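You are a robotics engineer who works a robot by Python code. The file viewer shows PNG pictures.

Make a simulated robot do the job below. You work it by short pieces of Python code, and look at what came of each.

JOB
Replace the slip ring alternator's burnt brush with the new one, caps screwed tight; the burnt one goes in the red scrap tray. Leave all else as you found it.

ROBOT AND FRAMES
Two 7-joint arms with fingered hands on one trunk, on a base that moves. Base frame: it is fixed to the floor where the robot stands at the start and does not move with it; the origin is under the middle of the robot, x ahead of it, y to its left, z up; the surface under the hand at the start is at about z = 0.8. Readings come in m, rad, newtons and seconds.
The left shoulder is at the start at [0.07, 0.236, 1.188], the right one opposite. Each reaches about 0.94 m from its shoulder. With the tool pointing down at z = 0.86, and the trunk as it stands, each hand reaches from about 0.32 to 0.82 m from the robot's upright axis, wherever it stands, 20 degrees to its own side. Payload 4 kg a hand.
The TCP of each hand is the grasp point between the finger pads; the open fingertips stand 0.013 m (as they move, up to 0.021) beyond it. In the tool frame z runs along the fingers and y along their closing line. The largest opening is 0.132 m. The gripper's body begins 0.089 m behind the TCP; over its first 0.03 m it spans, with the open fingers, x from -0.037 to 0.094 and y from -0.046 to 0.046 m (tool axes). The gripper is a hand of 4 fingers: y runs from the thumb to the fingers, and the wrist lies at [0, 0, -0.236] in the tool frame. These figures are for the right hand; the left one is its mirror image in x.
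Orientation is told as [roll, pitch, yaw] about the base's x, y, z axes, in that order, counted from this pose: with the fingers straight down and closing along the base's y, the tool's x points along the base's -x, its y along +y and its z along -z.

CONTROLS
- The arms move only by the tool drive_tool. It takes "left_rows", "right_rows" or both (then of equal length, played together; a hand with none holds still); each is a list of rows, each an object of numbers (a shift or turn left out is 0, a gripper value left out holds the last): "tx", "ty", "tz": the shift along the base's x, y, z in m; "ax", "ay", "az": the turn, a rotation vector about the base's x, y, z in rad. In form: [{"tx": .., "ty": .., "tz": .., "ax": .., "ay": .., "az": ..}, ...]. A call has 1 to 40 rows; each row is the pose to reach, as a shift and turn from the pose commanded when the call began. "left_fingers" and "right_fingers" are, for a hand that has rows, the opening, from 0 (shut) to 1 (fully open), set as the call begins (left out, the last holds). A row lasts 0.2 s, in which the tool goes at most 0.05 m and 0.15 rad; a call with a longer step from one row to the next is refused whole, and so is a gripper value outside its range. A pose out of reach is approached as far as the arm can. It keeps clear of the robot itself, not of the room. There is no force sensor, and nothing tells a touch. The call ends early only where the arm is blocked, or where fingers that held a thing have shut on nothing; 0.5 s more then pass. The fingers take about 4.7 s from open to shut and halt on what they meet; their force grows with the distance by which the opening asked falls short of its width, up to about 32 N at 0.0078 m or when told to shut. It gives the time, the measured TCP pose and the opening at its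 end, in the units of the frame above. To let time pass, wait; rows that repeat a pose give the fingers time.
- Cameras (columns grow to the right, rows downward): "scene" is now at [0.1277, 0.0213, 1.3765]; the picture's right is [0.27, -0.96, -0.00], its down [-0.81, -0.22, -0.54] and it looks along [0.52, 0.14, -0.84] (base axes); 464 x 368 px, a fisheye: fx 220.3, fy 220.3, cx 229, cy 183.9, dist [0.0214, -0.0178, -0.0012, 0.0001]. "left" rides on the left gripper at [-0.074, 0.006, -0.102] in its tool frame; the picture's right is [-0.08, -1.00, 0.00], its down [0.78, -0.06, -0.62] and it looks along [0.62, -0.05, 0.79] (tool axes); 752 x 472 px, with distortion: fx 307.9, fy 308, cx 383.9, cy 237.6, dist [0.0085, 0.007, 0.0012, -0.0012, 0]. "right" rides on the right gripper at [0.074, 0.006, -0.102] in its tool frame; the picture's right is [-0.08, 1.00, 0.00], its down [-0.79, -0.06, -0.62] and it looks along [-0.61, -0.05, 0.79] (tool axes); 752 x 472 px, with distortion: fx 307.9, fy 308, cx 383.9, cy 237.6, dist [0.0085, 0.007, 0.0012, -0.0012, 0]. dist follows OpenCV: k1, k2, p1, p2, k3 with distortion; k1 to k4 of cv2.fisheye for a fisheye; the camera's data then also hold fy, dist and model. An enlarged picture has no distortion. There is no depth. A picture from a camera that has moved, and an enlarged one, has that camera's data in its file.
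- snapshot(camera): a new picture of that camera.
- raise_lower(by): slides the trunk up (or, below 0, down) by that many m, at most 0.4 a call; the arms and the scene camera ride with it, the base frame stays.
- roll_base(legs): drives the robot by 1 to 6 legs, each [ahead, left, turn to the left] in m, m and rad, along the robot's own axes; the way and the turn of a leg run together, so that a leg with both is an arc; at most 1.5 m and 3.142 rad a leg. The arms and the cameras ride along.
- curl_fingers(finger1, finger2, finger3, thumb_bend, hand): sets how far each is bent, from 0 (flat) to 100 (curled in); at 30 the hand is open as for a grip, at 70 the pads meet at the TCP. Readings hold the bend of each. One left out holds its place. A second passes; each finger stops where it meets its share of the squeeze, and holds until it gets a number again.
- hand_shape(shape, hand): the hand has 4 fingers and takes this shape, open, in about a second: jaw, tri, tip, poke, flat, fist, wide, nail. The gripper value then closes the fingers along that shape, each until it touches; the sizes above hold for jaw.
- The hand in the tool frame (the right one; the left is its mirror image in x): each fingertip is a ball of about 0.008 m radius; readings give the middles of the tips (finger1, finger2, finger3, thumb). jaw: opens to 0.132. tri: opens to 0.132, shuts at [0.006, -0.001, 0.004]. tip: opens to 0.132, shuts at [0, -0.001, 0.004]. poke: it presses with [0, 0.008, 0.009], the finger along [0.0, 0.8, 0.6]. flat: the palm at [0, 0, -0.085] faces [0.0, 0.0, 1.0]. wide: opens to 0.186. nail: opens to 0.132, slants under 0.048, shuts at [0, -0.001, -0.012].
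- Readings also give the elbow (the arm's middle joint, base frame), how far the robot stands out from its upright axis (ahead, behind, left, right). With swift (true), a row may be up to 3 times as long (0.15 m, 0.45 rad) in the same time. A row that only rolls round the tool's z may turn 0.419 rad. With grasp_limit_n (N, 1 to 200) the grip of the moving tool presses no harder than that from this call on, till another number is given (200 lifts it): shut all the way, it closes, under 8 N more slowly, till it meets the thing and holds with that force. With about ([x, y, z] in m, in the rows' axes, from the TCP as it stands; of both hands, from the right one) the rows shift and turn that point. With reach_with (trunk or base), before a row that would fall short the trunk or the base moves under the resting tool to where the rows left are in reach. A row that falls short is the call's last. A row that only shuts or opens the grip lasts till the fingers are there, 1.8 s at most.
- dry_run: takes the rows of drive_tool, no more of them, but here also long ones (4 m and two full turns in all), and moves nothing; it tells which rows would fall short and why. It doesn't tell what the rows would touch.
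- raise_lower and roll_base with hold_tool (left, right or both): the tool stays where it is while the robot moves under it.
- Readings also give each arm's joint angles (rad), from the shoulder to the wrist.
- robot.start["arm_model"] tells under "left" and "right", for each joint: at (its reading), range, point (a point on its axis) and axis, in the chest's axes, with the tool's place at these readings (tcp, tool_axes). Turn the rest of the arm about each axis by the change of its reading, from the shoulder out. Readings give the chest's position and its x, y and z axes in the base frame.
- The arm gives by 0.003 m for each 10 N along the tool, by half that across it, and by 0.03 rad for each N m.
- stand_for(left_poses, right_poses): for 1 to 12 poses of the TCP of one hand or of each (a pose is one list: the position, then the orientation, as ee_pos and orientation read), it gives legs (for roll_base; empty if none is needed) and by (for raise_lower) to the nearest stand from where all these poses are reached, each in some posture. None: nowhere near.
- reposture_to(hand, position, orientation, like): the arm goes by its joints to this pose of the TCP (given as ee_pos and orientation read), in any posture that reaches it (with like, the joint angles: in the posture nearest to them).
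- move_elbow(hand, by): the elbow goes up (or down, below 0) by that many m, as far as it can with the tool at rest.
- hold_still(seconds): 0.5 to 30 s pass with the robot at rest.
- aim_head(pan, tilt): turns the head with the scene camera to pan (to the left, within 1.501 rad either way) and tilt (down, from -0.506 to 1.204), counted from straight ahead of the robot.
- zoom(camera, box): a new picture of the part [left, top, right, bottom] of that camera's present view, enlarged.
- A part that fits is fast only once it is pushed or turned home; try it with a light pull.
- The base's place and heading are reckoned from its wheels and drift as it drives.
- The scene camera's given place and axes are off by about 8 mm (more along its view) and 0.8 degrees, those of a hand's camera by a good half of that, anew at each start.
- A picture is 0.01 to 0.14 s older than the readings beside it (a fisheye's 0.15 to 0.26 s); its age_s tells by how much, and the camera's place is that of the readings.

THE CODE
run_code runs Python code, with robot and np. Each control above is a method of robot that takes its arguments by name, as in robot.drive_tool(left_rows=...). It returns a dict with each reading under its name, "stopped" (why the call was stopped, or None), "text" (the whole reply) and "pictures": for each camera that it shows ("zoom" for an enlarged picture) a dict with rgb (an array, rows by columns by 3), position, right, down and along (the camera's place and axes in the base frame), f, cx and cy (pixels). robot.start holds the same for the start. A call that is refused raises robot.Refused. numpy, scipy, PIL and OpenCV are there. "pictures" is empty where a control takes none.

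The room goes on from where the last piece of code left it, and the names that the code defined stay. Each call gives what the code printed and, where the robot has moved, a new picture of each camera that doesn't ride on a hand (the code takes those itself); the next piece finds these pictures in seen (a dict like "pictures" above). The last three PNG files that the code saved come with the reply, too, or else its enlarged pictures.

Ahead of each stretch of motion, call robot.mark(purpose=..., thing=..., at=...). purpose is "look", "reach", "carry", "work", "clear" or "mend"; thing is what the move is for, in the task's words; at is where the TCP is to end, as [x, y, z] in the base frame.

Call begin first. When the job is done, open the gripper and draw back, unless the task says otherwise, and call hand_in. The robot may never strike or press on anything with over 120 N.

Request:
begin()

```text
The code runs in /workdir/runs/start0.
time: 0.0
left_ee_pos: [0.4995, 0.3311, 1.1669]
left_orientation: [-0.001, 0.001, 0.0]
left_gripper_width: 0.1321
left_shape: jaw
left_bend: [30.0, 30.0, 30.0, 30.0]
left_fingertips: [[-0.0236, 0.0734, 0.0057], [-0.0005, 0.0738, 0.0046], [0.0226, 0.0738, 0.0047], [-0.0006, -0.076, 0.0037]]
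left_joint angles: [-0.394, 2.553, 0.613, 1.649, -1.442, 0.869, -2.492]
left_elbow: [0.207, 0.4117, 1.4556]
right_ee_pos: [0.5483, -0.1119, 1.1537]
right_orientation: [0.001, 0.002, 0.001]
right_gripper_width: 0.1318
right_shape: jaw
right_bend: [30.0, 30.0, 30.0, 30.0]
right_fingertips: [[0.0232, 0.0741, 0.005], [-0.0004, 0.0741, 0.0049], [-0.0234, 0.0733, 0.0056], [0.0, -0.0748, 0.0043]]
right_joint angles: [2.435, 0.236, -2.112, 1.421, -1.461, 0.859, 0.998]
right_elbow: [0.3038, -0.2915, 1.4374]
trunk travel left (down, up): [-0.667, 0.273]
robot x, y, heading: [-0.0009, -0.0031, 0.001]
stands out: [0.603, 0.288, 0.498, 0.37]
chest position: [0.0045, 0.001, 1.1875]
chest axes: [[1.0, 0.0, -0.0034], [0.0, 1.0, -0.0008], [0.0034, 0.0008, 1.0]]
head pan, tilt: [0.269, 0.993]
at 0 s; pictures: scene
```

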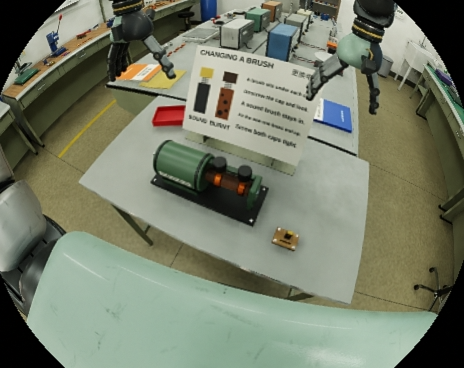

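```python
from PIL import Image
def sv(p,name):
    Image.fromarray(np.asarray(p['rgb']).astype(np.uint8)).save(name)
def info(p):
    print({k:(np.round(v,4).tolist() if not isinstance(v,str) else v) for k,v in p.items() if k!='rgb'}, p['rgb'].shape)
print(robot.start.keys())
info(robot.start['pictures']['scene'])
z1=robot.zoom(camera='scene',box=[175,35,325,175])['pictures']['zoom']; info(z1); sv(z1,'a.png')
z2=robot.zoom(camera='scene',box=[140,125,280,235])['pictures']['zoom']; info(z2); sv(z2,'b.png')
z3=robot.zoom(camera='scene',box=[255,210,320,265])['pictures']['zoom']; info(z3); sv(z3,'c.png')
print(robot.start['arm_model'])
```

```text
dict_keys(['stopped', 'text', 'time', 'left_ee_pos', 'left_orientation', 'left_gripper_width', 'left_shape', 'left_bend', 'left_fingertips', 'left_joint angles', 'left_elbow', 'right_ee_pos', 'right_orientation', 'right_gripper_width', 'right_shape', 'right_bend', 'right_fingertips', 'right_joint angles', 'right_elbow', 'trunk travel left (down, up)', 'robot x, y, heading', 'stands out', 'chest position', 'chest axes', 'head pan, tilt', 'pictures', 'arm_model'])
{'position': [0.1277, 0.0213, 1.3765], 'right': [0.2664, -0.9639, -0.0001], 'down': [-0.8095, -0.2237, -0.5428], 'along': [0.5232, 0.1447, -0.8399], 'f': 220.3, 'cx': 229.0, 'cy': 183.9, 'fy': 220.3, 'dist': [0.0214, -0.0178, -0.0012, 0.0001], 'model': 'fisheye', 'age_s': 0.227} (368, 464, 3)
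{'position': [0.1277, 0.0213, 1.3765], 'right': [0.2664, -0.9639, -0.0001], 'down': [-0.8095, -0.2237, -0.5428], 'along': [0.5232, 0.1447, -0.8399], 'f': 543.9, 'cx': 160.7, 'cy': 477.9, 'age_s': 0.227} (464, 464, 3)
{'position': [0.1277, 0.0213, 1.3765], 'right': [0.2664, -0.9639, -0.0001], 'down': [-0.8095, -0.2237, -0.5428], 'along': [0.5232, 0.1447, -0.8399], 'f': 684.8, 'cx': 298.8, 'cy': 245.5, 'age_s': 0.227} (464, 464, 3)
{'position': [0.1277, 0.0213, 1.3765], 'right': [0.2664, -0.9639, -0.0001], 'down': [-0.8095, -0.2237, -0.5428], 'along': [0.5232, 0.1447, -0.8399], 'f': 1367.3, 'cx': -162.9, 'cy': -129.1, 'age_s': 0.227} (464, 464, 3)
{'left': {'at': [-0.39444, 2.55429, 0.61191, 1.64969, -1.44147, 0.86848, -2.4932], 'range': [[-1.15192, 2.96706], [-0.40143, 2.56563], [-2.56563, 2.56563], [0.03491, 2.51327], [-1.46608, 1.46608], [-2.00713, 2.00713], [-3.00197, 3.00197]], 'point': [[0.066, 0.1613, 0.0006], [0.066, 0.2345, 0.0007], [0.099, 0.2922, 0.0809], [0.2038, 0.4118, 0.2676], [0.4541, 0.2822, 0.2696], [0.4906, 0.33, 0.2192], [0.4909, 0.3301, 0.1642]], 'axis': [[0.0, -1.0, -0.0008], [0.9245, 0.0003, -0.3812], [-0.3173, -0.5535, -0.77], [0.3581, 0.6819, -0.6378], [-0.3855, -0.5142, -0.7662], [-0.7971, 0.6038, -0.0042], [-0.006, -0.001, 1.0]], 'slides': [False, False, False, False, False, False, False], 'tcp': [0.492, 0.3302, -0.0172], 'tool_axes': [[-1.0, -0.0001, -0.006], [-0.0001, 1.0, 0.001], [0.006, 0.001, -1.0]]}, 'right': {'at': [2.43473, 0.23544, -2.1115, 1.42122, -1.46084, 0.85853, 0.99763], 'range': [[-1.15192, 2.96706], [-0.40143, 2.56563], [-2.56563, 2.56563], [0.03491, 2.51327], [-1.46608, 1.46608], [-2.00713, 2.00713], [-3.00197, 3.00197]], 'point': [[0.066, -0.1632, 0.0004], [0.066, -0.2365, 0.0003], [0.1315, -0.2608, 0.0776], [0.3008, -0.2915,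 0.2522], [0.4888, -0.0814, 0.2572], [0.539, -0.1136, 0.2062], [0.5393, -0.1136, 0.1512]], 'axis': [[0.0, -1.0, -0.0008], [0.7626, 0.0005, -0.6469], [0.629, -0.2339, 0.7414], [-0.5762, 0.5, 0.6466], [0.5442, -0.3555, 0.7599], [0.5428, 0.8399, 0.0041], [0.0061, 0.001, -1.0]], 'slides': [False, False, False, False, False, False, False], 'tcp': [0.5404, -0.1134, -0.0302], 'tool_axes': [[-1.0, 0.0005, -0.0061], [0.0005, 1.0, 0.001], [0.0061, 0.001, -1.0]]}}
at 0 s; pictures: a.png, b.png, c.png
```

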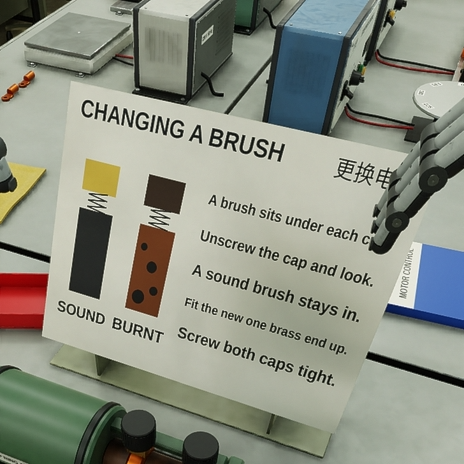

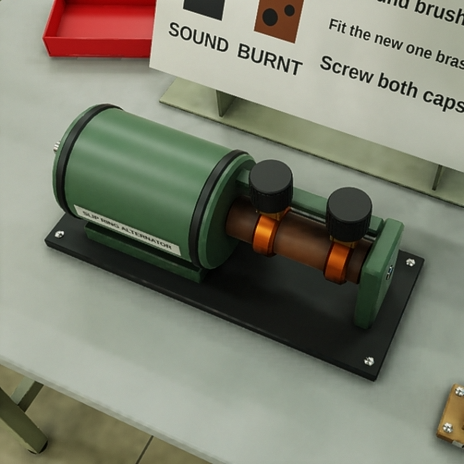

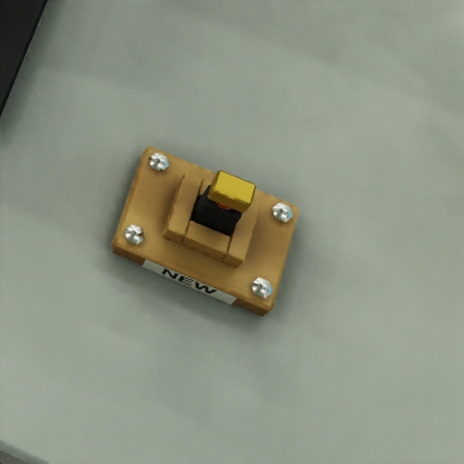

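```python
L0=robot.snapshot(camera='left')['pictures']['left']; info(L0); sv(L0,'a.png')
R0=robot.snapshot(camera='right')['pictures']['right']; info(R0); sv(R0,'b.png')
z4=robot.zoom(camera='scene',box=[203,148,268,213])['pictures']['zoom']; info(z4); sv(z4,'c.png')
S0=robot.snapshot(camera='scene')['pictures']['scene']
```

```text
{'position': [0.5727, 0.3372, 1.2682], 'right': [0.0777, -0.997, 0.0009], 'down': [-0.7849, -0.0606, 0.6167], 'along': [-0.6147, -0.0487, -0.7872], 'f': 307.9, 'cx': 383.9, 'cy': 237.6, 'fy': 308.0, 'dist': [0.0085, 0.007, 0.0012, -0.0012, 0.0], 'model': 'radial', 'age_s': 0.033} (472, 752, 3)
{'position': [0.4737, -0.1067, 1.2558], 'right': [0.0778, 0.997, -0.0005], 'down': [0.7847, -0.061, 0.6168], 'along': [0.615, -0.0484, -0.787], 'f': 307.9, 'cx': 383.9, 'cy': 237.6, 'fy': 308.0, 'dist': [0.0085, 0.007, 0.0012, -0.0012, 0.0], 'model': 'radial', 'age_s': 0.025} (472, 752, 3)
{'position': [0.1277, 0.0213, 1.3765], 'right': [0.2664, -0.9639, -0.0001], 'down': [-0.8095, -0.2237, -0.5428], 'along': [0.5232, 0.1447, -0.8399], 'f': 1544.3, 'cx': 185.0, 'cy': 256.4, 'age_s': 0.227} (464, 464, 3)
at 0 s; pictures: a.png, b.png, c.png
```

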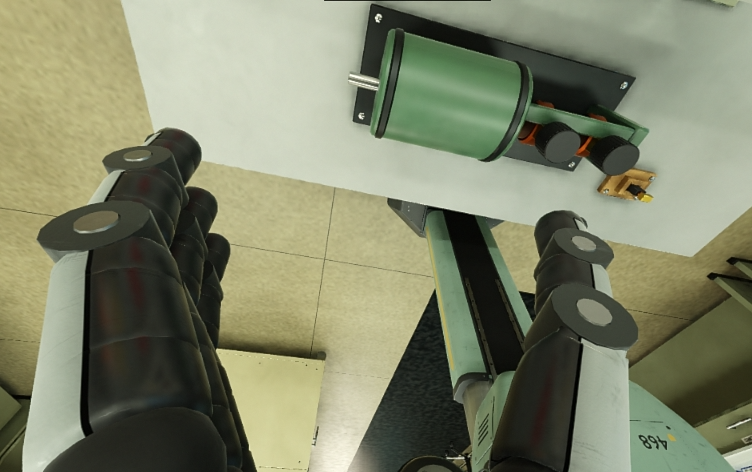

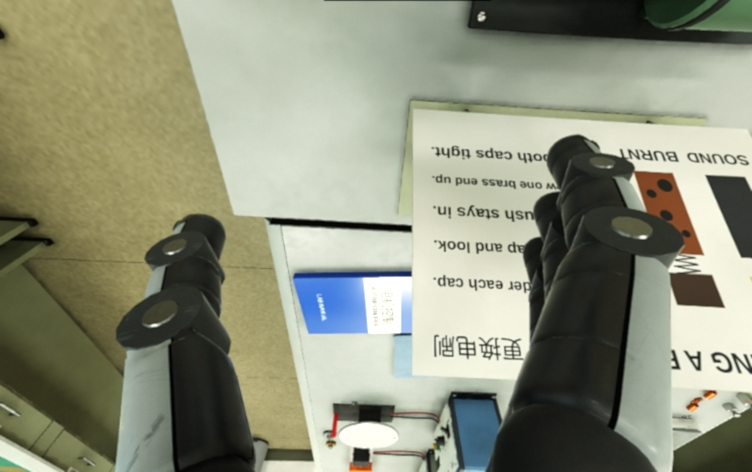

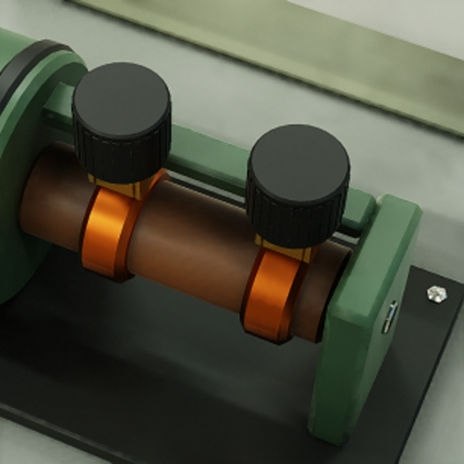

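```python
zl1=robot.zoom(camera='left',box=[515,65,675,215])['pictures']['zoom']; info(zl1); sv(zl1,'a.png')
zl2=robot.zoom(camera='left',box=[590,155,665,215])['pictures']['zoom']; info(zl2); sv(zl2,'b.png')
z5=robot.zoom(camera='scene',box=[135,85,205,145])['pictures']['zoom']; info(z5); sv(z5,'c.png')
```

```text
{'position': [0.5727, 0.3372, 1.2682], 'right': [0.0777, -0.997, 0.0009], 'down': [-0.7849, -0.0606, 0.6167], 'along': [-0.6147, -0.0487, -0.7872], 'f': 971.7, 'cx': -285.5, 'cy': 543.0, 'age_s': 0.033} (472, 752, 3)
{'position': [0.5727, 0.3372, 1.2682], 'right': [0.0777, -0.997, 0.0009], 'down': [-0.7849, -0.0606, 0.6167], 'along': [-0.6147, -0.0487, -0.7872], 'f': 2429.9, 'cx': -1534.7, 'cy': 650.3, 'age_s': 0.033} (472, 752, 3)
{'position': [0.1277, 0.0213, 1.3765], 'right': [0.2664, -0.9639, -0.0001], 'down': [-0.8095, -0.2237, -0.5428], 'along': [0.5232, 0.1447, -0.8399], 'f': 1228.6, 'cx': 599.2, 'cy': 657.1, 'age_s': 0.227} (464, 464, 3)
at 0 s; pictures: a.png, b.png, c.png
```

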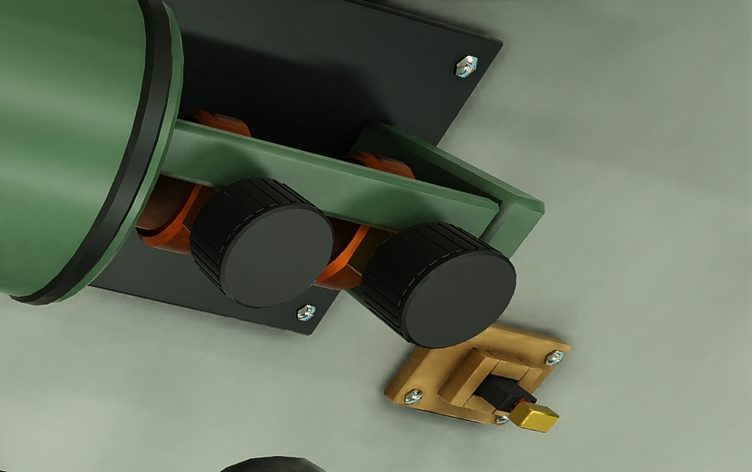

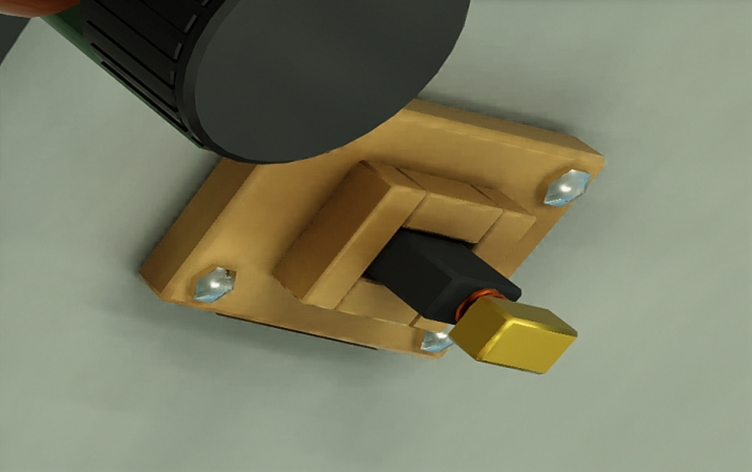

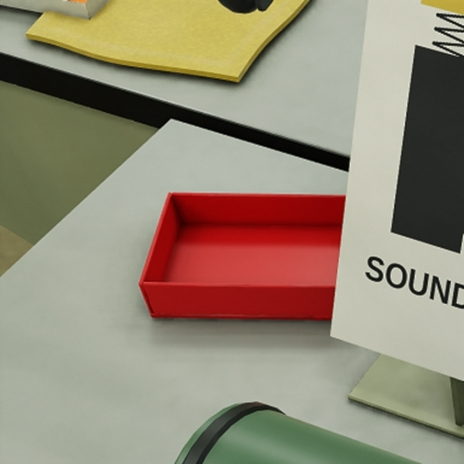

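```python
import cv2
def ray(p,u,v):
    f=p['f']; fy=p.get('fy',f)
    if 'dist' in p and p.get('dist') is not None:
        K=np.array([[f,0,p['cx']],[0,fy,p['cy']],[0,0,1.]])
        pt=np.array([[[u,v]]],float)
        if p.get('model')=='fisheye':
            x,y=cv2.fisheye.undistortPoints(pt,K,np.array(p['dist'],float)).ravel()
        else:
            x,y=cv2.undistortPoints(pt,K,np.array(p['dist'],float)).ravel()
    else:
        x=(u-p['cx'])/f; y=(v-p['cy'])/fy
    d=x*np.array(p['right'])+y*np.array(p['down'])+np.array(p['along'])
    return np.array(p['position'],float), d/np.linalg.norm(d)
def proj(p,X):
    X=np.array(X,float)-np.array(p['position'])
    c=np.array([X@np.array(p['right']),X@np.array(p['down']),X@np.array(p['along'])])
    f=p['f']; fy=p.get('fy',f)
    K=np.array([[f,0,p['cx']],[0,fy,p['cy']],[0,0,1.]])
    if p.get('dist') is not None:
        if p.get('model')=='fisheye':
            return cv2.fisheye.projectPoints(c.reshape(1,1,3),np.zeros(3),np.zeros(3),K,np.array(p['dist'],float))[0].ravel()
        return cv2.projectPoints(c.reshape(1,1,3),np.zeros(3),np.zeros(3),K,np.array(p['dist'],float))[0].ravel()
    return np.array([p['cx']+f*c[0]/c[2],p['cy']+fy*c[1]/c[2]])
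def tri(*obs):
    A=np.zeros((3,3));b=np.zeros(3);rs=[]
    for p,u,v in obs:
        o,d=ray(p,u,v);M=np.eye(3)-np.outer(d,d);A+=M;b+=M@o;rs.append((o,M))
    X=np.linalg.solve(A,b)
    return X,[float(np.round(np.linalg.norm(M@(X-o)),4)) for o,M in rs]
def onz(p,u,v,z):
    o,d=ray(p,u,v); return o+d*(z-o[2])/d[2]
np.set_printoptions(precision=4,suppress=True)
print('capA',tri((z4,121,102),(zl1,277,256)))
print('capB',tri((z4,298,165),(zl1,459,299)))
print('brush top',tri((z3,234,187),(zl2,526,345)))
print('plate screw far right',tri((z4,437,294),(zl1,466,65),(z2,411,262)))
print('plate screw near right',tri((z2,369,361),(zl1,306,313)))
print('holder screws',tri((z3,282,212),(zl2,567,187)),tri((z3,134,234),(zl2,213,284)),tri((z3,261,287),(zl2,437,342)))
print('plate near left screw',tri((z2,60,234),(L0,361,116)))
print('table corner near right',tri((S0,352,304),(L0,692,257)))
print('table corner near left',tri((S0,79,181),(L0,156,152)))
for uv in [(168,193),(139,285),(345,197),(335,288)]: print('tray',onz(z5,*uv,0.825))
for uv in [(150,319),(330,321)]: print('tray bottom',onz(z5,*uv,0.80))
```

```text
capA (array([0.4577, 0.1344, 0.9417]), [0.0022, 0.0022])
capB (array([0.4475, 0.0658, 0.9434]), [0.0036, 0.0036])
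brush top (array([ 0.355 , -0.0833,  0.8538]), [0.0044, 0.0044])
plate screw far right (array([0.4976, 0.0068, 0.804 ]), [0.0033, 0.0062, 0.0029])
plate screw near right (array([0.3827, 0.0238, 0.808 ]), [0.0033, 0.0033])
holder screws (array([ 0.3688, -0.1133,  0.8098]), [0.0052, 0.0052]) (array([ 0.3414, -0.0531,  0.8099]), [0.004, 0.004]) (array([ 0.3326, -0.1067,  0.8121]), [0.0041, 0.0041])
plate near left screw (array([0.4335, 0.3578, 0.8027]), [0.0019, 0.0019])
table corner near right (array([ 0.2045, -0.3088,  0.7988]), [0.004, 0.004])
table corner near left (array([0.3521, 0.6746, 0.7956]), [0.0061, 0.0061])
tray [0.7667 0.5143 0.825 ]
tray [0.6736 0.4895 0.825 ]
tray [0.7958 0.392  0.825 ]
tray [0.7055 0.3629 0.825 ]
tray bottom [0.6692 0.4878 0.8   ]
tray bottom [0.6999 0.3691 0.8   ]
at 0 s; pictures: none, as the robot has not moved
```

```python
za=robot.zoom(camera='scene',box=[205,153,235,190])['pictures']['zoom']; info(za); 
zb=robot.zoom(camera='scene',box=[229,161,259,198])['pictures']['zoom']; info(zb); 
Image.fromarray(np.hstack([za['rgb'],zb['rgb']]).astype(np.uint8)).save('a.png')
zl3=robot.zoom(camera='left',box=[340,0,660,200])['pictures']['zoom']; info(zl3); sv(zl3,'b.png')
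zh=robot.zoom(camera='scene',box=[290,0,410,120])['pictures']['zoom']; info(zh); 
zh2=robot.zoom(camera='scene',box=[90,0,190,100])['pictures']['zoom']; info(zh2); 
Image.fromarray(np.hstack([zh2['rgb'],zh['rgb']]).astype(np.uint8)).save('c.png')
```

```text
{'position': [0.1277, 0.0213, 1.3765], 'right': [0.2664, -0.9639, -0.0001], 'down': [-0.8095, -0.2237, -0.5428], 'along': [0.5232, 0.1447, -0.8399], 'f': 1730.9, 'cx': 303.2, 'cy': 330.2, 'age_s': 0.227} (464, 464, 3)
{'position': [0.1277, 0.0213, 1.3765], 'right': [0.2664, -0.9639, -0.0001], 'down': [-0.8095, -0.2237, -0.5428], 'along': [0.5232, 0.1447, -0.8399], 'f': 1730.9, 'cx': 113.0, 'cy': 267.0, 'age_s': 0.227} (464, 464, 3)
{'position': [0.5727, 0.3372, 1.2682], 'right': [0.0777, -0.997, 0.0009], 'down': [-0.7849, -0.0606, 0.6167], 'along': [-0.6147, -0.0487, -0.7872], 'f': 728.7, 'cx': 103.8, 'cy': 558.7, 'age_s': 0.033} (472, 752, 3)
{'position': [0.1277, 0.0213, 1.3765], 'right': [0.2664, -0.9639, -0.0001], 'down': [-0.8095, -0.2237, -0.5428], 'along': [0.5232, 0.1447, -0.8399], 'f': 250.4, 'cx': -73.2, 'cy': 536.9, 'age_s': 0.227} (464, 464, 3)
{'position': [0.1277, 0.0213, 1.3765], 'right': [0.2664, -0.9639, -0.0001], 'down': [-0.8095, -0.2237, -0.5428], 'along': [0.5232, 0.1447, -0.8399], 'f': 476.7, 'cx': 524.5, 'cy': 656.2, 'age_s': 0.227} (464, 464, 3)
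at 0 s; pictures: a.png, b.png, c.png
```

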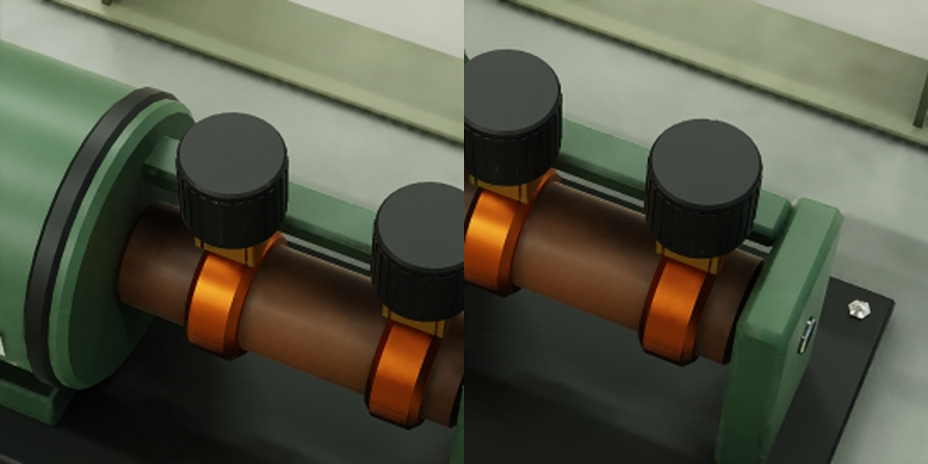

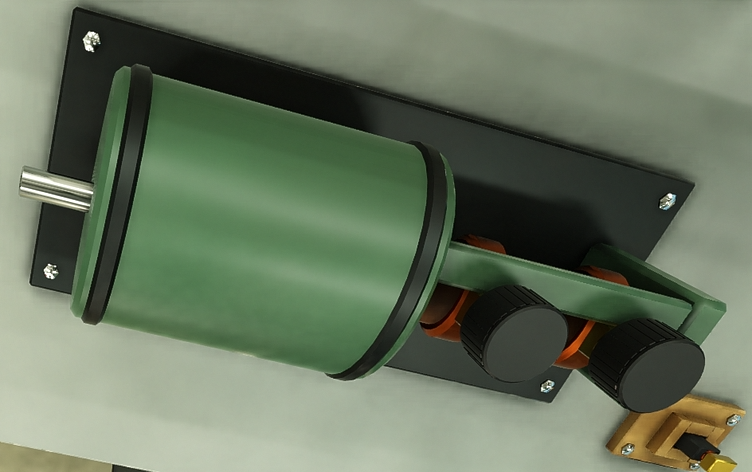

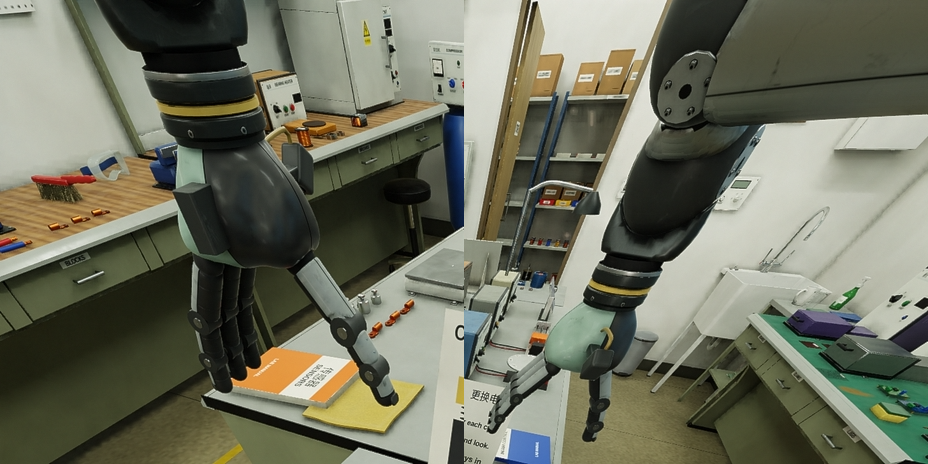

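```python
print('sign BR',tri((z1,333,432),(R0,414,109)))
print('plate screw FR',tri((R0,481,16),(z4,437,294)),tri((R0,481,16),(zl1,466,65)))
print('burnt head corners',tri((z1,186,179),(R0,677,305)),tri((z1,149,175),(R0,725,307)))
print('burnt bottom',tri((z1,158,317),(R0,638,172)))
print('sign base near left',tri((z2,159,101),(R0,706,118)))
print('shaft end L', tri((z2,55,146),(zl3,21,183)))
print('bearing block top corner far right', tri((z4,421,207),(zl1,544,205)))
print('bar', tri((z4,373,197),(zl1,499,206)))
zr=robot.zoom(camera='right',box=[390,0,752,227])['pictures']['zoom']; sv(zr,'a.png')
Image.fromarray(S0['rgb']).resize((1392,1104),Image.LANCZOS).save('b.png')
```

```text
sign BR (array([ 0.5943, -0.0763,  0.8285]), [0.0002, 0.0002])
plate screw FR (array([0.5027, 0.0094, 0.7921]), [0.0005, 0.0005]) (array([0.5018, 0.0052, 0.8102]), [0.0001, 0.0001])
burnt head corners (array([0.7326, 0.1597, 1.0499]), [0.0068, 0.0068]) (array([0.7361, 0.2041, 1.0488]), [0.009, 0.009])
burnt bottom (array([0.6564, 0.1743, 0.9146]), [0.0086, 0.0086])
sign base near left (array([0.6475, 0.3385, 0.7939]), [0.0055, 0.0055])
shaft end L (array([0.4936, 0.3713, 0.866 ]), [0.0009, 0.0009])
bearing block top corner far right (array([0.4705, 0.0212, 0.9035]), [0.004, 0.004])
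bar (array([0.4691, 0.0392, 0.9051]), [0.0041, 0.0041])
at 0 s; pictures: a.png, b.png
```

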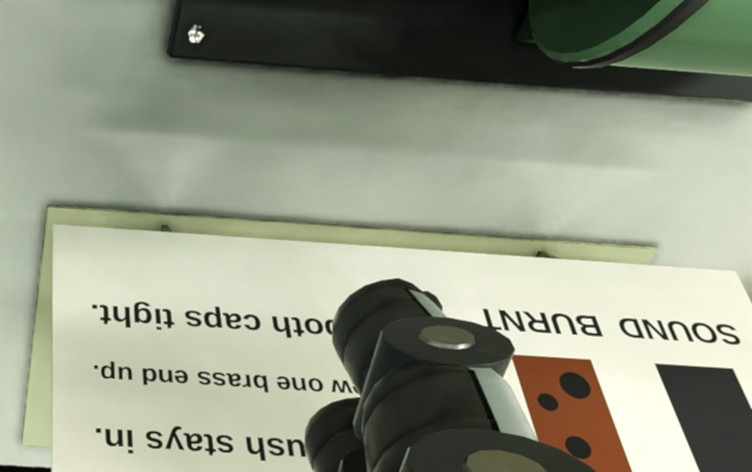

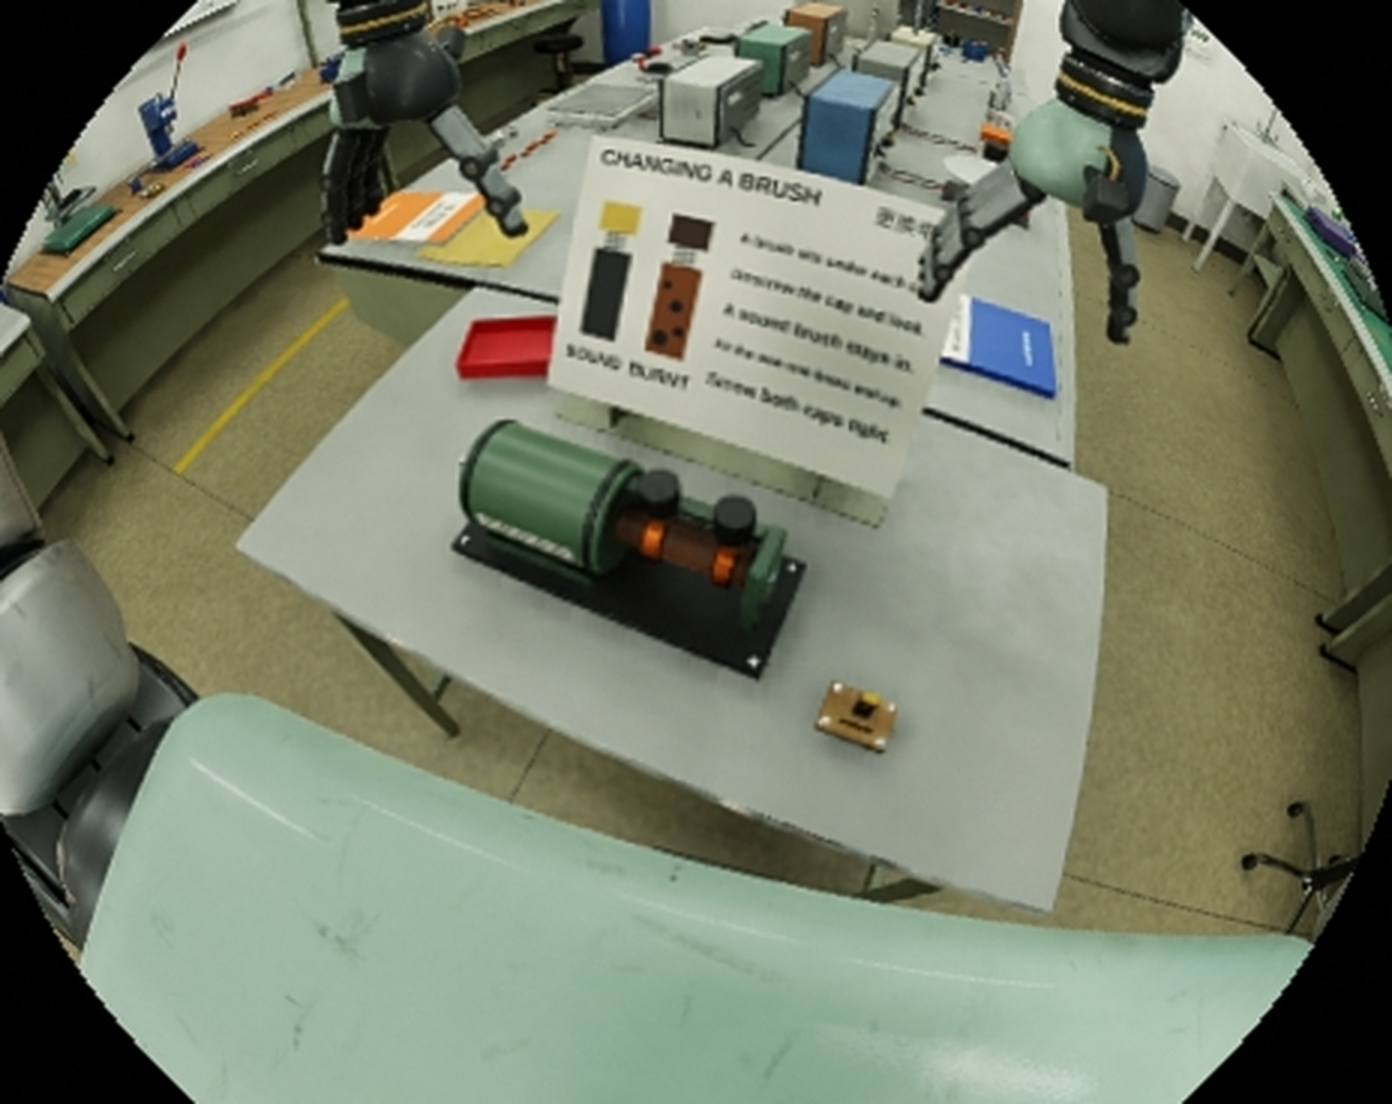

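```python
from scipy.spatial.transform import Rotation as Rot
# sign plane
Pq=np.array([[0.5943,-0.0763,0.8285],[0.7326,0.1597,1.0499],[0.7361,0.2041,1.0488],[0.6564,0.1743,0.9146]])
c=Pq.mean(0); n=np.linalg.svd(Pq-c)[2][2]; print(n)
def onplane(p,u,v,c,n):
    o,d=ray(p,u,v); return o+d*((c-o)@n)/(d@n)
print('sign TL',onplane(z1,71,82,c,n),'BL',onplane(z1,42,337,c,n),'TR',onplane(R0,413,376,c,n))
pR=np.array(robot.start['right_ee_pos']); pL=np.array(robot.start['left_ee_pos'])
def row(d,az=0,ax=0,ay=0): return dict(tx=float(d[0]),ty=float(d[1]),tz=float(d[2]),ax=float(ax),ay=float(ay),az=float(az))
capB=np.array([0.4475,0.0658,0.943]); capA=np.array([0.4577,0.1344,0.942])
for y0 in [-1.4,-1.72,-2.0]:
    d=capB+[0,0,-0.005]-pR
    rows=[row(d+[0,0,0.07],y0),row(d,y0)]+[row(d,y0+k*0.4) for k in range(1,17)]
    try:
        r=robot.dry_run(right_rows=rows); print(y0,r['text'])
    except Exception as e: print(y0,e)
```

```text
[-0.8667  0.0456  0.4967]
sign TL [0.774  0.3035 1.1075] BL [0.6308 0.3292 0.8552] TR [ 0.7536 -0.1014  1.109 ]
-1.4 right hand would fall short: row 2 (row 2: joint 5, 7 at its end (1 is at the shoulder); short by 0.071 m and 0.0 rad; another posture of the arm reaches the last pose; with reach_with the robot looks for a place from which the rows are in reach)
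right fingertips at the last pose, as now bent (base frame): [[0.511, 0.108, 0.934], [0.517, 0.086, 0.934], [0.524, 0.064, 0.934], [0.374, 0.044, 0.935]]
-1.72 right hand would fall short: row 1, 2, 3 (row 1: joint 5, 7 at its end (1 is at the shoulder); short by 0.038 m and 0.262 rad; another posture of the arm reaches the last pose; with reach_with the robot looks for a place from which the rows are in reach)
right fingertips at the last pose, as now bent (base frame): [[0.521, 0.086, 0.934], [0.52, 0.063, 0.934], [0.519, 0.04, 0.934], [0.371, 0.068, 0.935]]
-2.0 right hand would fall short: row 1, 2, 3, 4 (row 1: joint 5, 7 at its end (1 is at the shoulder); short by 0.062 m and 0.506 rad; another posture of the arm reaches the last pose; with reach_with the robot looks for a place from which the rows are in reach)
right fingertips at the last pose, as now bent (base frame): [[0.524, 0.064, 0.934], [0.516, 0.042, 0.934], [0.509, 0.021, 0.934], [0.375, 0.088, 0.935]]
at 0 s; pictures: scene
```

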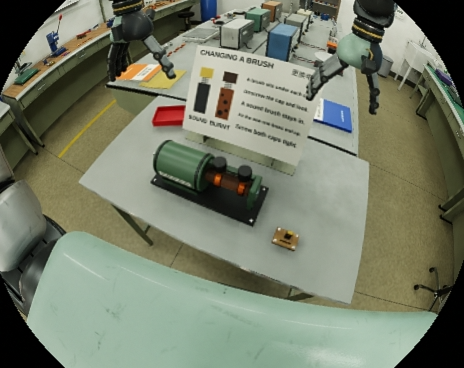

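```python
from scipy.optimize import least_squares
AM=robot.start['arm_model']
chestP=np.array(robot.start['chest position']); chestR=np.array(robot.start['chest axes']).T
def fk(side,q,cp=None,allpts=False):
    m=AM[side]; R=np.eye(3); t=np.zeros(3); pts=[]
    cp=chestP if cp is None else cp
    for i in range(7):
        a=np.array(m['axis'][i]);a/=np.linalg.norm(a);p=np.array(m['point'][i])
        pts.append(cp+chestR@(R@p+t))
        Ri=Rot.from_rotvec(a*(q[i]-m['at'][i])).as_matrix()
        t=R@(p-Ri@p)+t; R=R@Ri
    P=cp+chestR@(R@np.array(m['tcp'])+t); RR=chestR@R@np.array(m['tool_axes']).T
    return (P,RR,pts) if allpts else (P,RR)
R0tool=np.diag([-1.,1,-1])
def Rof(rpy): return Rot.from_euler('xyz',rpy).as_matrix()@R0tool
def ik(side,P,R,q0,cp=None,w=0.002):
    m=AM[side]; lo,hi=np.array(m['range']).T
    def f(q):
        p,r=fk(side,q,cp)
        return np.r_[p-P,0.3*Rot.from_matrix(r@R.T).as_rotvec(),w*(q-q0)]
    s=least_squares(f,np.clip(q0,lo+1e-4,hi-1e-4),bounds=(lo,hi))
    return s.x,np.linalg.norm(s.fun[:6])
print(fk('right',AM['right']['at']))
rng=np.random.default_rng(0)
for side in ['right','left']:
  for nm,cpos in [('B',capB),('A',capA)]:
    sols=[]
    lo,hi=np.array(AM[side]['range']).T
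    for k in range(25):
        q,e=ik(side,cpos,Rof([0,0,0 if side=='right' else np.pi]),rng.uniform(lo,hi),w=0.0005)
        if e<1e-3: sols.append(np.r_[q,fk(side,q,allpts=True)[2][3]])
    sols=sorted(sols,key=lambda s:s[-1])
    print(side,nm); print(np.round(np.array(sols),2))
```

```text
(array([ 0.5448, -0.1124,  1.1556]), array([[-1.    ,  0.0005,  0.0027],
       [ 0.0005,  1.    ,  0.0002],
       [-0.0027,  0.0002, -1.    ]]))
right B
[[ 1.83  0.03 -1.66  1.66 -1.47  0.25  1.63  0.41 -0.22  1.28]
 [ 1.83  0.03 -1.66  1.66 -1.47  0.25  1.63  0.41 -0.22  1.28]
 [ 2.47 -0.24 -2.39  1.81 -0.37  0.64  2.07  0.3  -0.13  1.43]]
right A
[[ 1.84 -0.18 -1.68  1.39 -1.47  0.29  1.57  0.4  -0.14  1.27]
 [ 1.84 -0.18 -1.68  1.39 -1.47  0.29  1.57  0.4  -0.14  1.27]
 [ 1.84 -0.18 -1.68  1.39 -1.47  0.29  1.57  0.4  -0.14  1.27]
 [ 1.84 -0.18 -1.68  1.39 -1.47  0.29  1.57  0.4  -0.14  1.27]
 [ 1.89 -0.18 -1.75  1.41 -1.39  0.35  1.6   0.39 -0.14  1.29]
 [ 2.38 -0.36 -2.32  1.59 -0.47  0.73  2.07  0.31 -0.09  1.4 ]]
left B
[[ 1.85  0.41 -1.69  1.97 -1.47  0.24  1.56  0.39  0.34  1.28]
 [ 1.85  0.41 -1.69  1.97 -1.47  0.24  1.56  0.39  0.34  1.28]
 [ 1.85  0.41 -1.69  1.97 -1.47  0.24  1.56  0.39  0.34  1.28]
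 [ 1.93  0.4  -1.78  1.99 -1.37  0.28  1.58  0.38  0.34  1.3 ]
 [ 2.02  0.38 -1.88  2.   -1.27  0.32  1.6   0.38  0.34  1.32]
 [ 2.21  0.3  -2.12  2.03 -1.    0.4   1.67  0.35  0.31  1.38]
 [ 2.54  0.   -2.57  2.07 -0.37  0.52  1.87  0.29  0.22  1.46]]
left A
[[ 1.88  0.59 -1.73  2.03 -1.47  0.23  1.43  0.36  0.4   1.28]
 [ 1.88  0.59 -1.73  2.03 -1.47  0.23  1.43  0.36  0.4   1.28]
 [ 1.88  0.59 -1.73  2.03 -1.47  0.23  1.43  0.36  0.4   1.28]
 [ 1.88  0.59 -1.73  2.03 -1.47  0.23  1.43  0.36  0.4   1.28]]
at 0 s; pictures: none, as the robot has not moved
```

```python
for cp_ in [capB,capA]:
  for y0 in [-1.2,-1.0,-0.7]:
    d=cp_+[0,0,-0.005]-pR
    rows=[row(d+[0,0,0.07],y0),row(d,y0)]+[row(d,y0+k*0.3) for k in range(1,21)]
    try:
        r=robot.dry_run(right_rows=rows); print(y0,r['text'].split('\n')[0])
    except Exception as e: print(y0,e)
newB=np.array([0.355,-0.083,0.854]); tray=np.array([0.725,0.455,0.86])
for nm,T in [('B',capB),('new',newB),('tray',tray)]:
  for y in [-0.15,1.42,2.99]:
    d=T-pL
    r=robot.dry_run(left_rows=[row(d+[0,0,0.1],y),row(d,y)],right_rows=[row([-0.05,-0.2,-0.1])]*2); print(nm,y,r['text'].split('\n')[0:2])
```

```text
-1.2 every row is in reach
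-1.0 every row is in reach
-0.7 right hand would fall short: row 22 (row 22: the arm would meet the robot's body; short by 0.0 m and 0.192 rad; another posture of the arm reaches the last pose; with reach_with the robot looks for a place from which the rows are in reach)
-1.2 every row is in reach
-1.0 every row is in reach
-0.7 right hand would fall short: row 22 (row 22: the arm would meet the robot's body; short by 0.0 m and 0.332 rad; another posture of the arm reaches the last pose; with reach_with the robot looks for a place from which the rows are in reach)
B -0.15 ['left hand would fall short: row 1, 2 (row 1: joint 2, 5 at its end (1 is at the shoulder); short by 0.104 m and 0.035 rad; another posture of the arm reaches the last pose; with reach_with the robot looks for a place from which the rows are in reach)', 'left fingertips at the last pose, as now bent (base frame): [[0.48, 0.136, 0.938], [0.458, 0.139, 0.938], [0.435, 0.142, 0.938], [0.435, -0.009, 0.939]]']
B 1.42 ['left hand would fall short: row 1, 2 (row 1: joint 2, 5 at its end (1 is at the shoulder); short by 0.1 m and 0.471 rad; another posture of the arm reaches the last pose; with reach_with the robot looks for a place from which the rows are in reach)', 'left fingertips at the last pose, as now bent (base frame): [[0.377, 0.1, 0.938], [0.373, 0.077, 0.938], [0.37, 0.054, 0.938], [0.522, 0.054, 0.939]]']
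B 2.99 ['left hand would fall short: row 1, 2 (row 1: joint 2, 5 at its end (1 is at the shoulder); short by 0.099 m and 0.995 rad; another posture of the arm reaches the last pose; with reach_with the robot looks for a place from which the rows are in reach)', 'left fingertips at the last pose, as now bent (base frame): [[0.413, -0.004, 0.938], [0.435, -0.007, 0.938], [0.458, -0.011, 0.938], [0.458, 0.141, 0.939]]']
new -0.15 ['left hand would fall short: row 1, 2 (row 1: joint 2, 5 at its end (1 is at the shoulder); short by 0.256 m and 0.07 rad; another posture of the arm reaches the last pose; with reach_with the robot looks for a place from which the rows are in reach)', 'left fingertips at the last pose, as now bent (base frame): [[0.388, -0.013, 0.849], [0.365, -0.01, 0.849], [0.342, -0.006, 0.849], [0.343, -0.158, 0.85]]']
new 1.42 ['left hand would fall short: row 1, 2 (row 1: joint 2, 5 at its end (1 is at the shoulder); short by 0.256 m and 0.75 rad; another posture of the arm reaches the last pose; with reach_with the robot looks for a place from which the rows are in reach)', 'left fingertips at the last pose, as now bent (base frame): [[0.284, -0.049, 0.849], [0.281, -0.072, 0.849], [0.277, -0.095, 0.849], [0.429, -0.094, 0.85]]']
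new 2.99 ['left hand would fall short: row 1, 2 (row 1: joint 2, 5 at its end (1 is at the shoulder); short by 0.251 m and 1.536 rad; another posture of the arm reaches the last pose; with reach_with the robot looks for a place from which the rows are in reach)', 'left fingertips at the last pose, as now bent (base frame): [[0.32, -0.153, 0.849], [0.343, -0.156, 0.849], [0.366, -0.16, 0.849], [0.366, -0.008, 0.85]]']
tray -0.15 ['left hand would fall short: row 1, 2 (row 1: joint 2, 5 at its end (1 is at the shoulder); short by 0.154 m and 0.087 rad; another posture of the arm reaches the last pose; with reach_with the robot looks for a place from which the rows are in reach)', 'left fingertips at the last pose, as now bent (base frame): [[0.758, 0.525, 0.855], [0.735, 0.528, 0.855], [0.712, 0.532, 0.855], [0.713, 0.38, 0.856]]']
tray 1.42 ['left hand would fall short: row 1, 2 (row 1: joint 2, 5 at its end (1 is at the shoulder); short by 0.155 m and 0.663 rad; another posture of the arm reaches the last pose; with reach_with the robot looks for a place from which the rows are in reach)', 'left fingertips at the last pose, as now bent (base frame): [[0.654, 0.489, 0.855], [0.651, 0.466, 0.855], [0.647, 0.443, 0.855], [0.799, 0.444, 0.856]]']
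tray 2.99 ['left hand would fall short: row 1, 2 (row 1: joint 2, 5 at its end (1 is at the shoulder); short by 0.155 m and 1.396 rad; another posture of the arm reaches the last pose; with reach_with the robot looks for a place from which the rows are in reach)', 'left fingertips at the last pose, as now bent (base frame): [[0.69, 0.385, 0.855], [0.713, 0.382, 0.855], [0.736, 0.378, 0.855], [0.736, 0.53, 0.856]]']
at 0 s; pictures: scene
```

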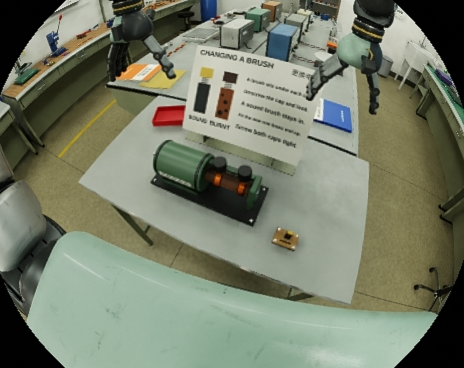

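```python
cmd={'right':[pR.copy(),0.0],'left':[pL.copy(),0.0]}
last={'r':robot.start}
def st(r,side):
    last['r']=r
    print('t',r['time'],'stopped',r['stopped'],side,'pos',r[side+'_ee_pos'],'ori',r[side+'_orientation'],'w',r[side+'_gripper_width'],'bend',r[side+'_bend'])
    print('  tips',r[side+'_fingertips'],'\n  q',r[side+'_joint angles'],'elbow',r[side+'_elbow'],'chest',r['chest position'],'cmd',cmd[side])
def ease(n):
    # trapezoid-like profile
    k=min(3,max(1,n//3)); w=np.ones(n)
    for i in range(k):
        w[i]=min(w[i],(i+1)/(k+1)); w[n-1-i]=min(w[n-1-i],(i+1)/(k+1))
    return np.cumsum(w)/w.sum()
def bez(P,s):
    P=[np.array(p,float) for p in P]
    while len(P)>1: P=[(1-s)*a+s*b for a,b in zip(P[:-1],P[1:])]
    return P[0]
def plan(side,P,yaw=None,via=(),vmax=0.035,wmax=0.14,n=None):
    p0,y0=cmd[side]; yaw=y0 if yaw is None else yaw
    C=[p0]+list(via)+[P]
    ss=np.linspace(0,1,200); pts=np.array([bez(C,s) for s in ss]); L=np.r_[0,np.cumsum(np.linalg.norm(np.diff(pts,axis=0),axis=1))]
    if n is None:
        for n in range(1,41):
            e=ease(n); m=np.diff(np.r_[0,e]).max()
            if m*L[-1]<=vmax and m*abs(yaw-y0)<=wmax: break
    rows=[]
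    for s in ease(n):
        p=bez(C,np.interp(s*L[-1],L,ss)) if L[-1]>1e-9 else p0
        rows.append(row(p-p0,(yaw-y0)*s))
    return rows
def commit(side,rows):
    r=rows[-1]; cmd[side]=[cmd[side][0]+np.array([r['tx'],r['ty'],r['tz']]),cmd[side][1]+r['az']]
def go(side,rows,fingers=None,**kw):
    a={side+'_rows':rows}
    if fingers is not None: a[side+'_fingers']=fingers
    r=robot.drive_tool(**a,**kw); commit(side,rows); st(r,side); return r
def snap(c): return robot.snapshot(camera=c)['pictures'][c]
def zm(c,box): return robot.zoom(camera=c,box=[int(round(b)) for b in box])['pictures']['zoom']
T=np.array([0.4475,0.0658,1.01])
rows=plan('right',T,-1.2,via=[[0.46,0.05,1.12]])
print(len(rows),robot.dry_run(right_rows=rows)['text'])
robot.mark(purpose='reach',thing='right brush cap',at=[0.4475,0.0658,0.938])
r=go('right',rows,fingers=0.5)
print(r['text'])
R1=snap('right'); info(R1); sv(R1,'a.png'); rR1=r
```

```text
12 every row is in reach
right fingertips at the last pose, as now bent (base frame): [[0.507, 0.113, 1.006], [0.515, 0.092, 1.006], [0.523, 0.071, 1.006], [0.376, 0.038, 1.007]]
t 3.5 stopped None right pos [0.4448, 0.0643, 1.0121] ori [-0.003, -0.002, -1.195] w 0.0648 bend [50.0, 50.0, 50.0, 50.0]
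  tips [[0.0224, 0.0411, 0.0049], [-0.0004, 0.0406, 0.0049], [-0.0232, 0.041, 0.0047], [-0.0001, -0.0424, 0.0024]] 
  q [2.19, 0.026, -1.854, 1.724, -1.208, 0.571, 2.913] elbow [0.3595, -0.214, 1.3823] chest [0.0044, 0.0015, 1.1877] cmd [array([0.4475, 0.0658, 1.01  ]), -1.2]
time: 3.5
left_ee_pos: [0.4995, 0.3315, 1.167]
left_orientation: [-0.002, 0.003, 0.0]
left_gripper_width: 0.1321
left_shape: jaw
left_bend: [30.0, 30.0, 30.0, 30.0]
left_fingertips: [[-0.0236, 0.0734, 0.0057], [-0.0005, 0.0738, 0.0046], [0.0226, 0.0738, 0.0047], [-0.0006, -0.076, 0.0037]]
left_joint angles: [-0.396, 2.555, 0.611, 1.648, -1.442, 0.869, -2.494]
left_elbow: [0.207, 0.4117, 1.4556]
right_ee_pos: [0.4448, 0.0643, 1.0121]
right_orientation: [-0.003, -0.002, -1.195]
right_gripper_width: 0.0648
right_shape: jaw
right_bend: [50.0, 50.0, 50.0, 50.0]
right_fingertips: [[0.0224, 0.0411, 0.0049], [-0.0004, 0.0406, 0.0049], [-0.0232, 0.041, 0.0047], [-0.0001, -0.0424, 0.0024]]
right_joint angles: [2.19, 0.026, -1.854, 1.724, -1.208, 0.571, 2.913]
right_elbow: [0.3595, -0.214, 1.3823]
right joints allow a turn about the tool's z of: [0.175, -4.887]
trunk travel left (down, up): [-0.667, 0.273]
robot x, y, heading: [-0.0009, -0.0031, 0.001]
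stands out: [0.6, 0.288, 0.499, 0.299]
chest position: [0.0044, 0.0015, 1.1877]
chest axes: [[1.0, 0.0, -0.0033], [0.0, 1.0, -0.0013], [0.0033, 0.0013, 1.0]]
head pan, tilt: [0.269, 0.993]
{'position': [0.4243, 0.1339, 1.1144], 'right': [0.9565, 0.2918, -0.0033], 'down': [0.2315, -0.7522, 0.617], 'along': [0.1775, -0.5909, -0.787], 'f': 307.9, 'cx': 383.9, 'cy': 237.6, 'fy': 308.0, 'dist': [0.0085, 0.007, 0.0012, -0.0012, 0.0], 'model': 'radial', 'age_s': 0.022} (472, 752, 3)
at 4 s; pictures: scene, a.png
```

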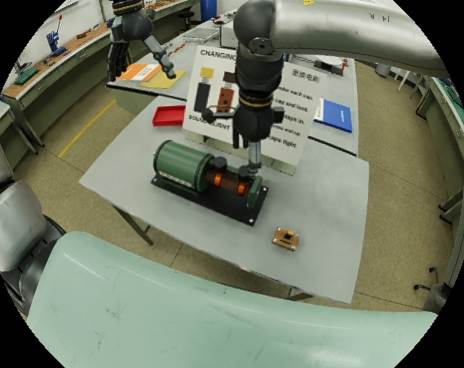

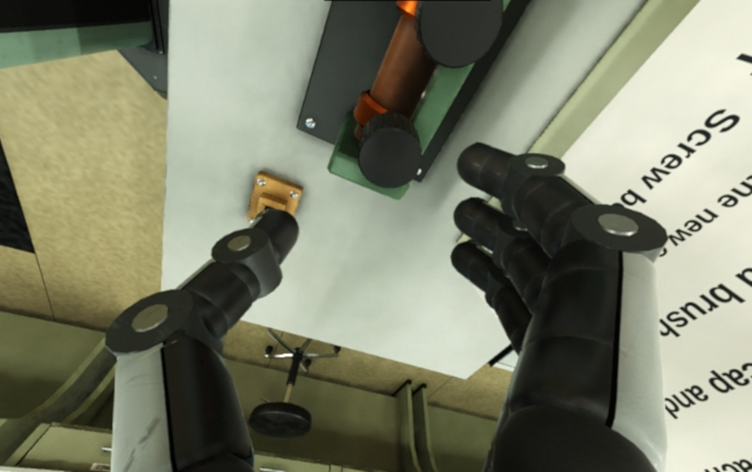

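```python
def gam(p,g=0.55):
    return (255*(np.asarray(p['rgb'])/255.)**g).astype(np.uint8)
def svg(p,name,g=0.55): Image.fromarray(gam(p,g)).save(name)
r1a=zm('right',[290,95,450,205]); info(r1a); svg(r1a,'a.png')
r1b=zm('right',[215,160,345,275]); info(r1b); svg(r1b,'b.png',0.7)
r1c=zm('right',[400,130,600,290]); info(r1c); svg(r1c,'c.png')
r1d=zm('right',[380,0,520,90])
S1=snap('scene'); s1a=zm('scene',[205,110,285,190])
```

```text
{'position': [0.4243, 0.1339, 1.1144], 'right': [0.9565, 0.2918, -0.0033], 'down': [0.2315, -0.7522, 0.617], 'along': [0.1775, -0.5909, -0.787], 'f': 1320.8, 'cx': 435.1, 'cy': 611.1, 'age_s': 0.022} (472, 752, 3)
{'position': [0.4243, 0.1339, 1.1144], 'right': [0.9565, 0.2918, -0.0033], 'down': [0.2315, -0.7522, 0.617], 'along': [0.1775, -0.5909, -0.787], 'f': 1263.9, 'cx': 800.5, 'cy': 318.2, 'age_s': 0.022} (472, 752, 3)
{'position': [0.4243, 0.1339, 1.1144], 'right': [0.9565, 0.2918, -0.0033], 'down': [0.2315, -0.7522, 0.617], 'along': [0.1775, -0.5909, -0.787], 'f': 908.2, 'cx': 34.5, 'cy': 317.1, 'age_s': 0.022} (472, 752, 3)
at 4 s; pictures: a.png, b.png, c.png
```

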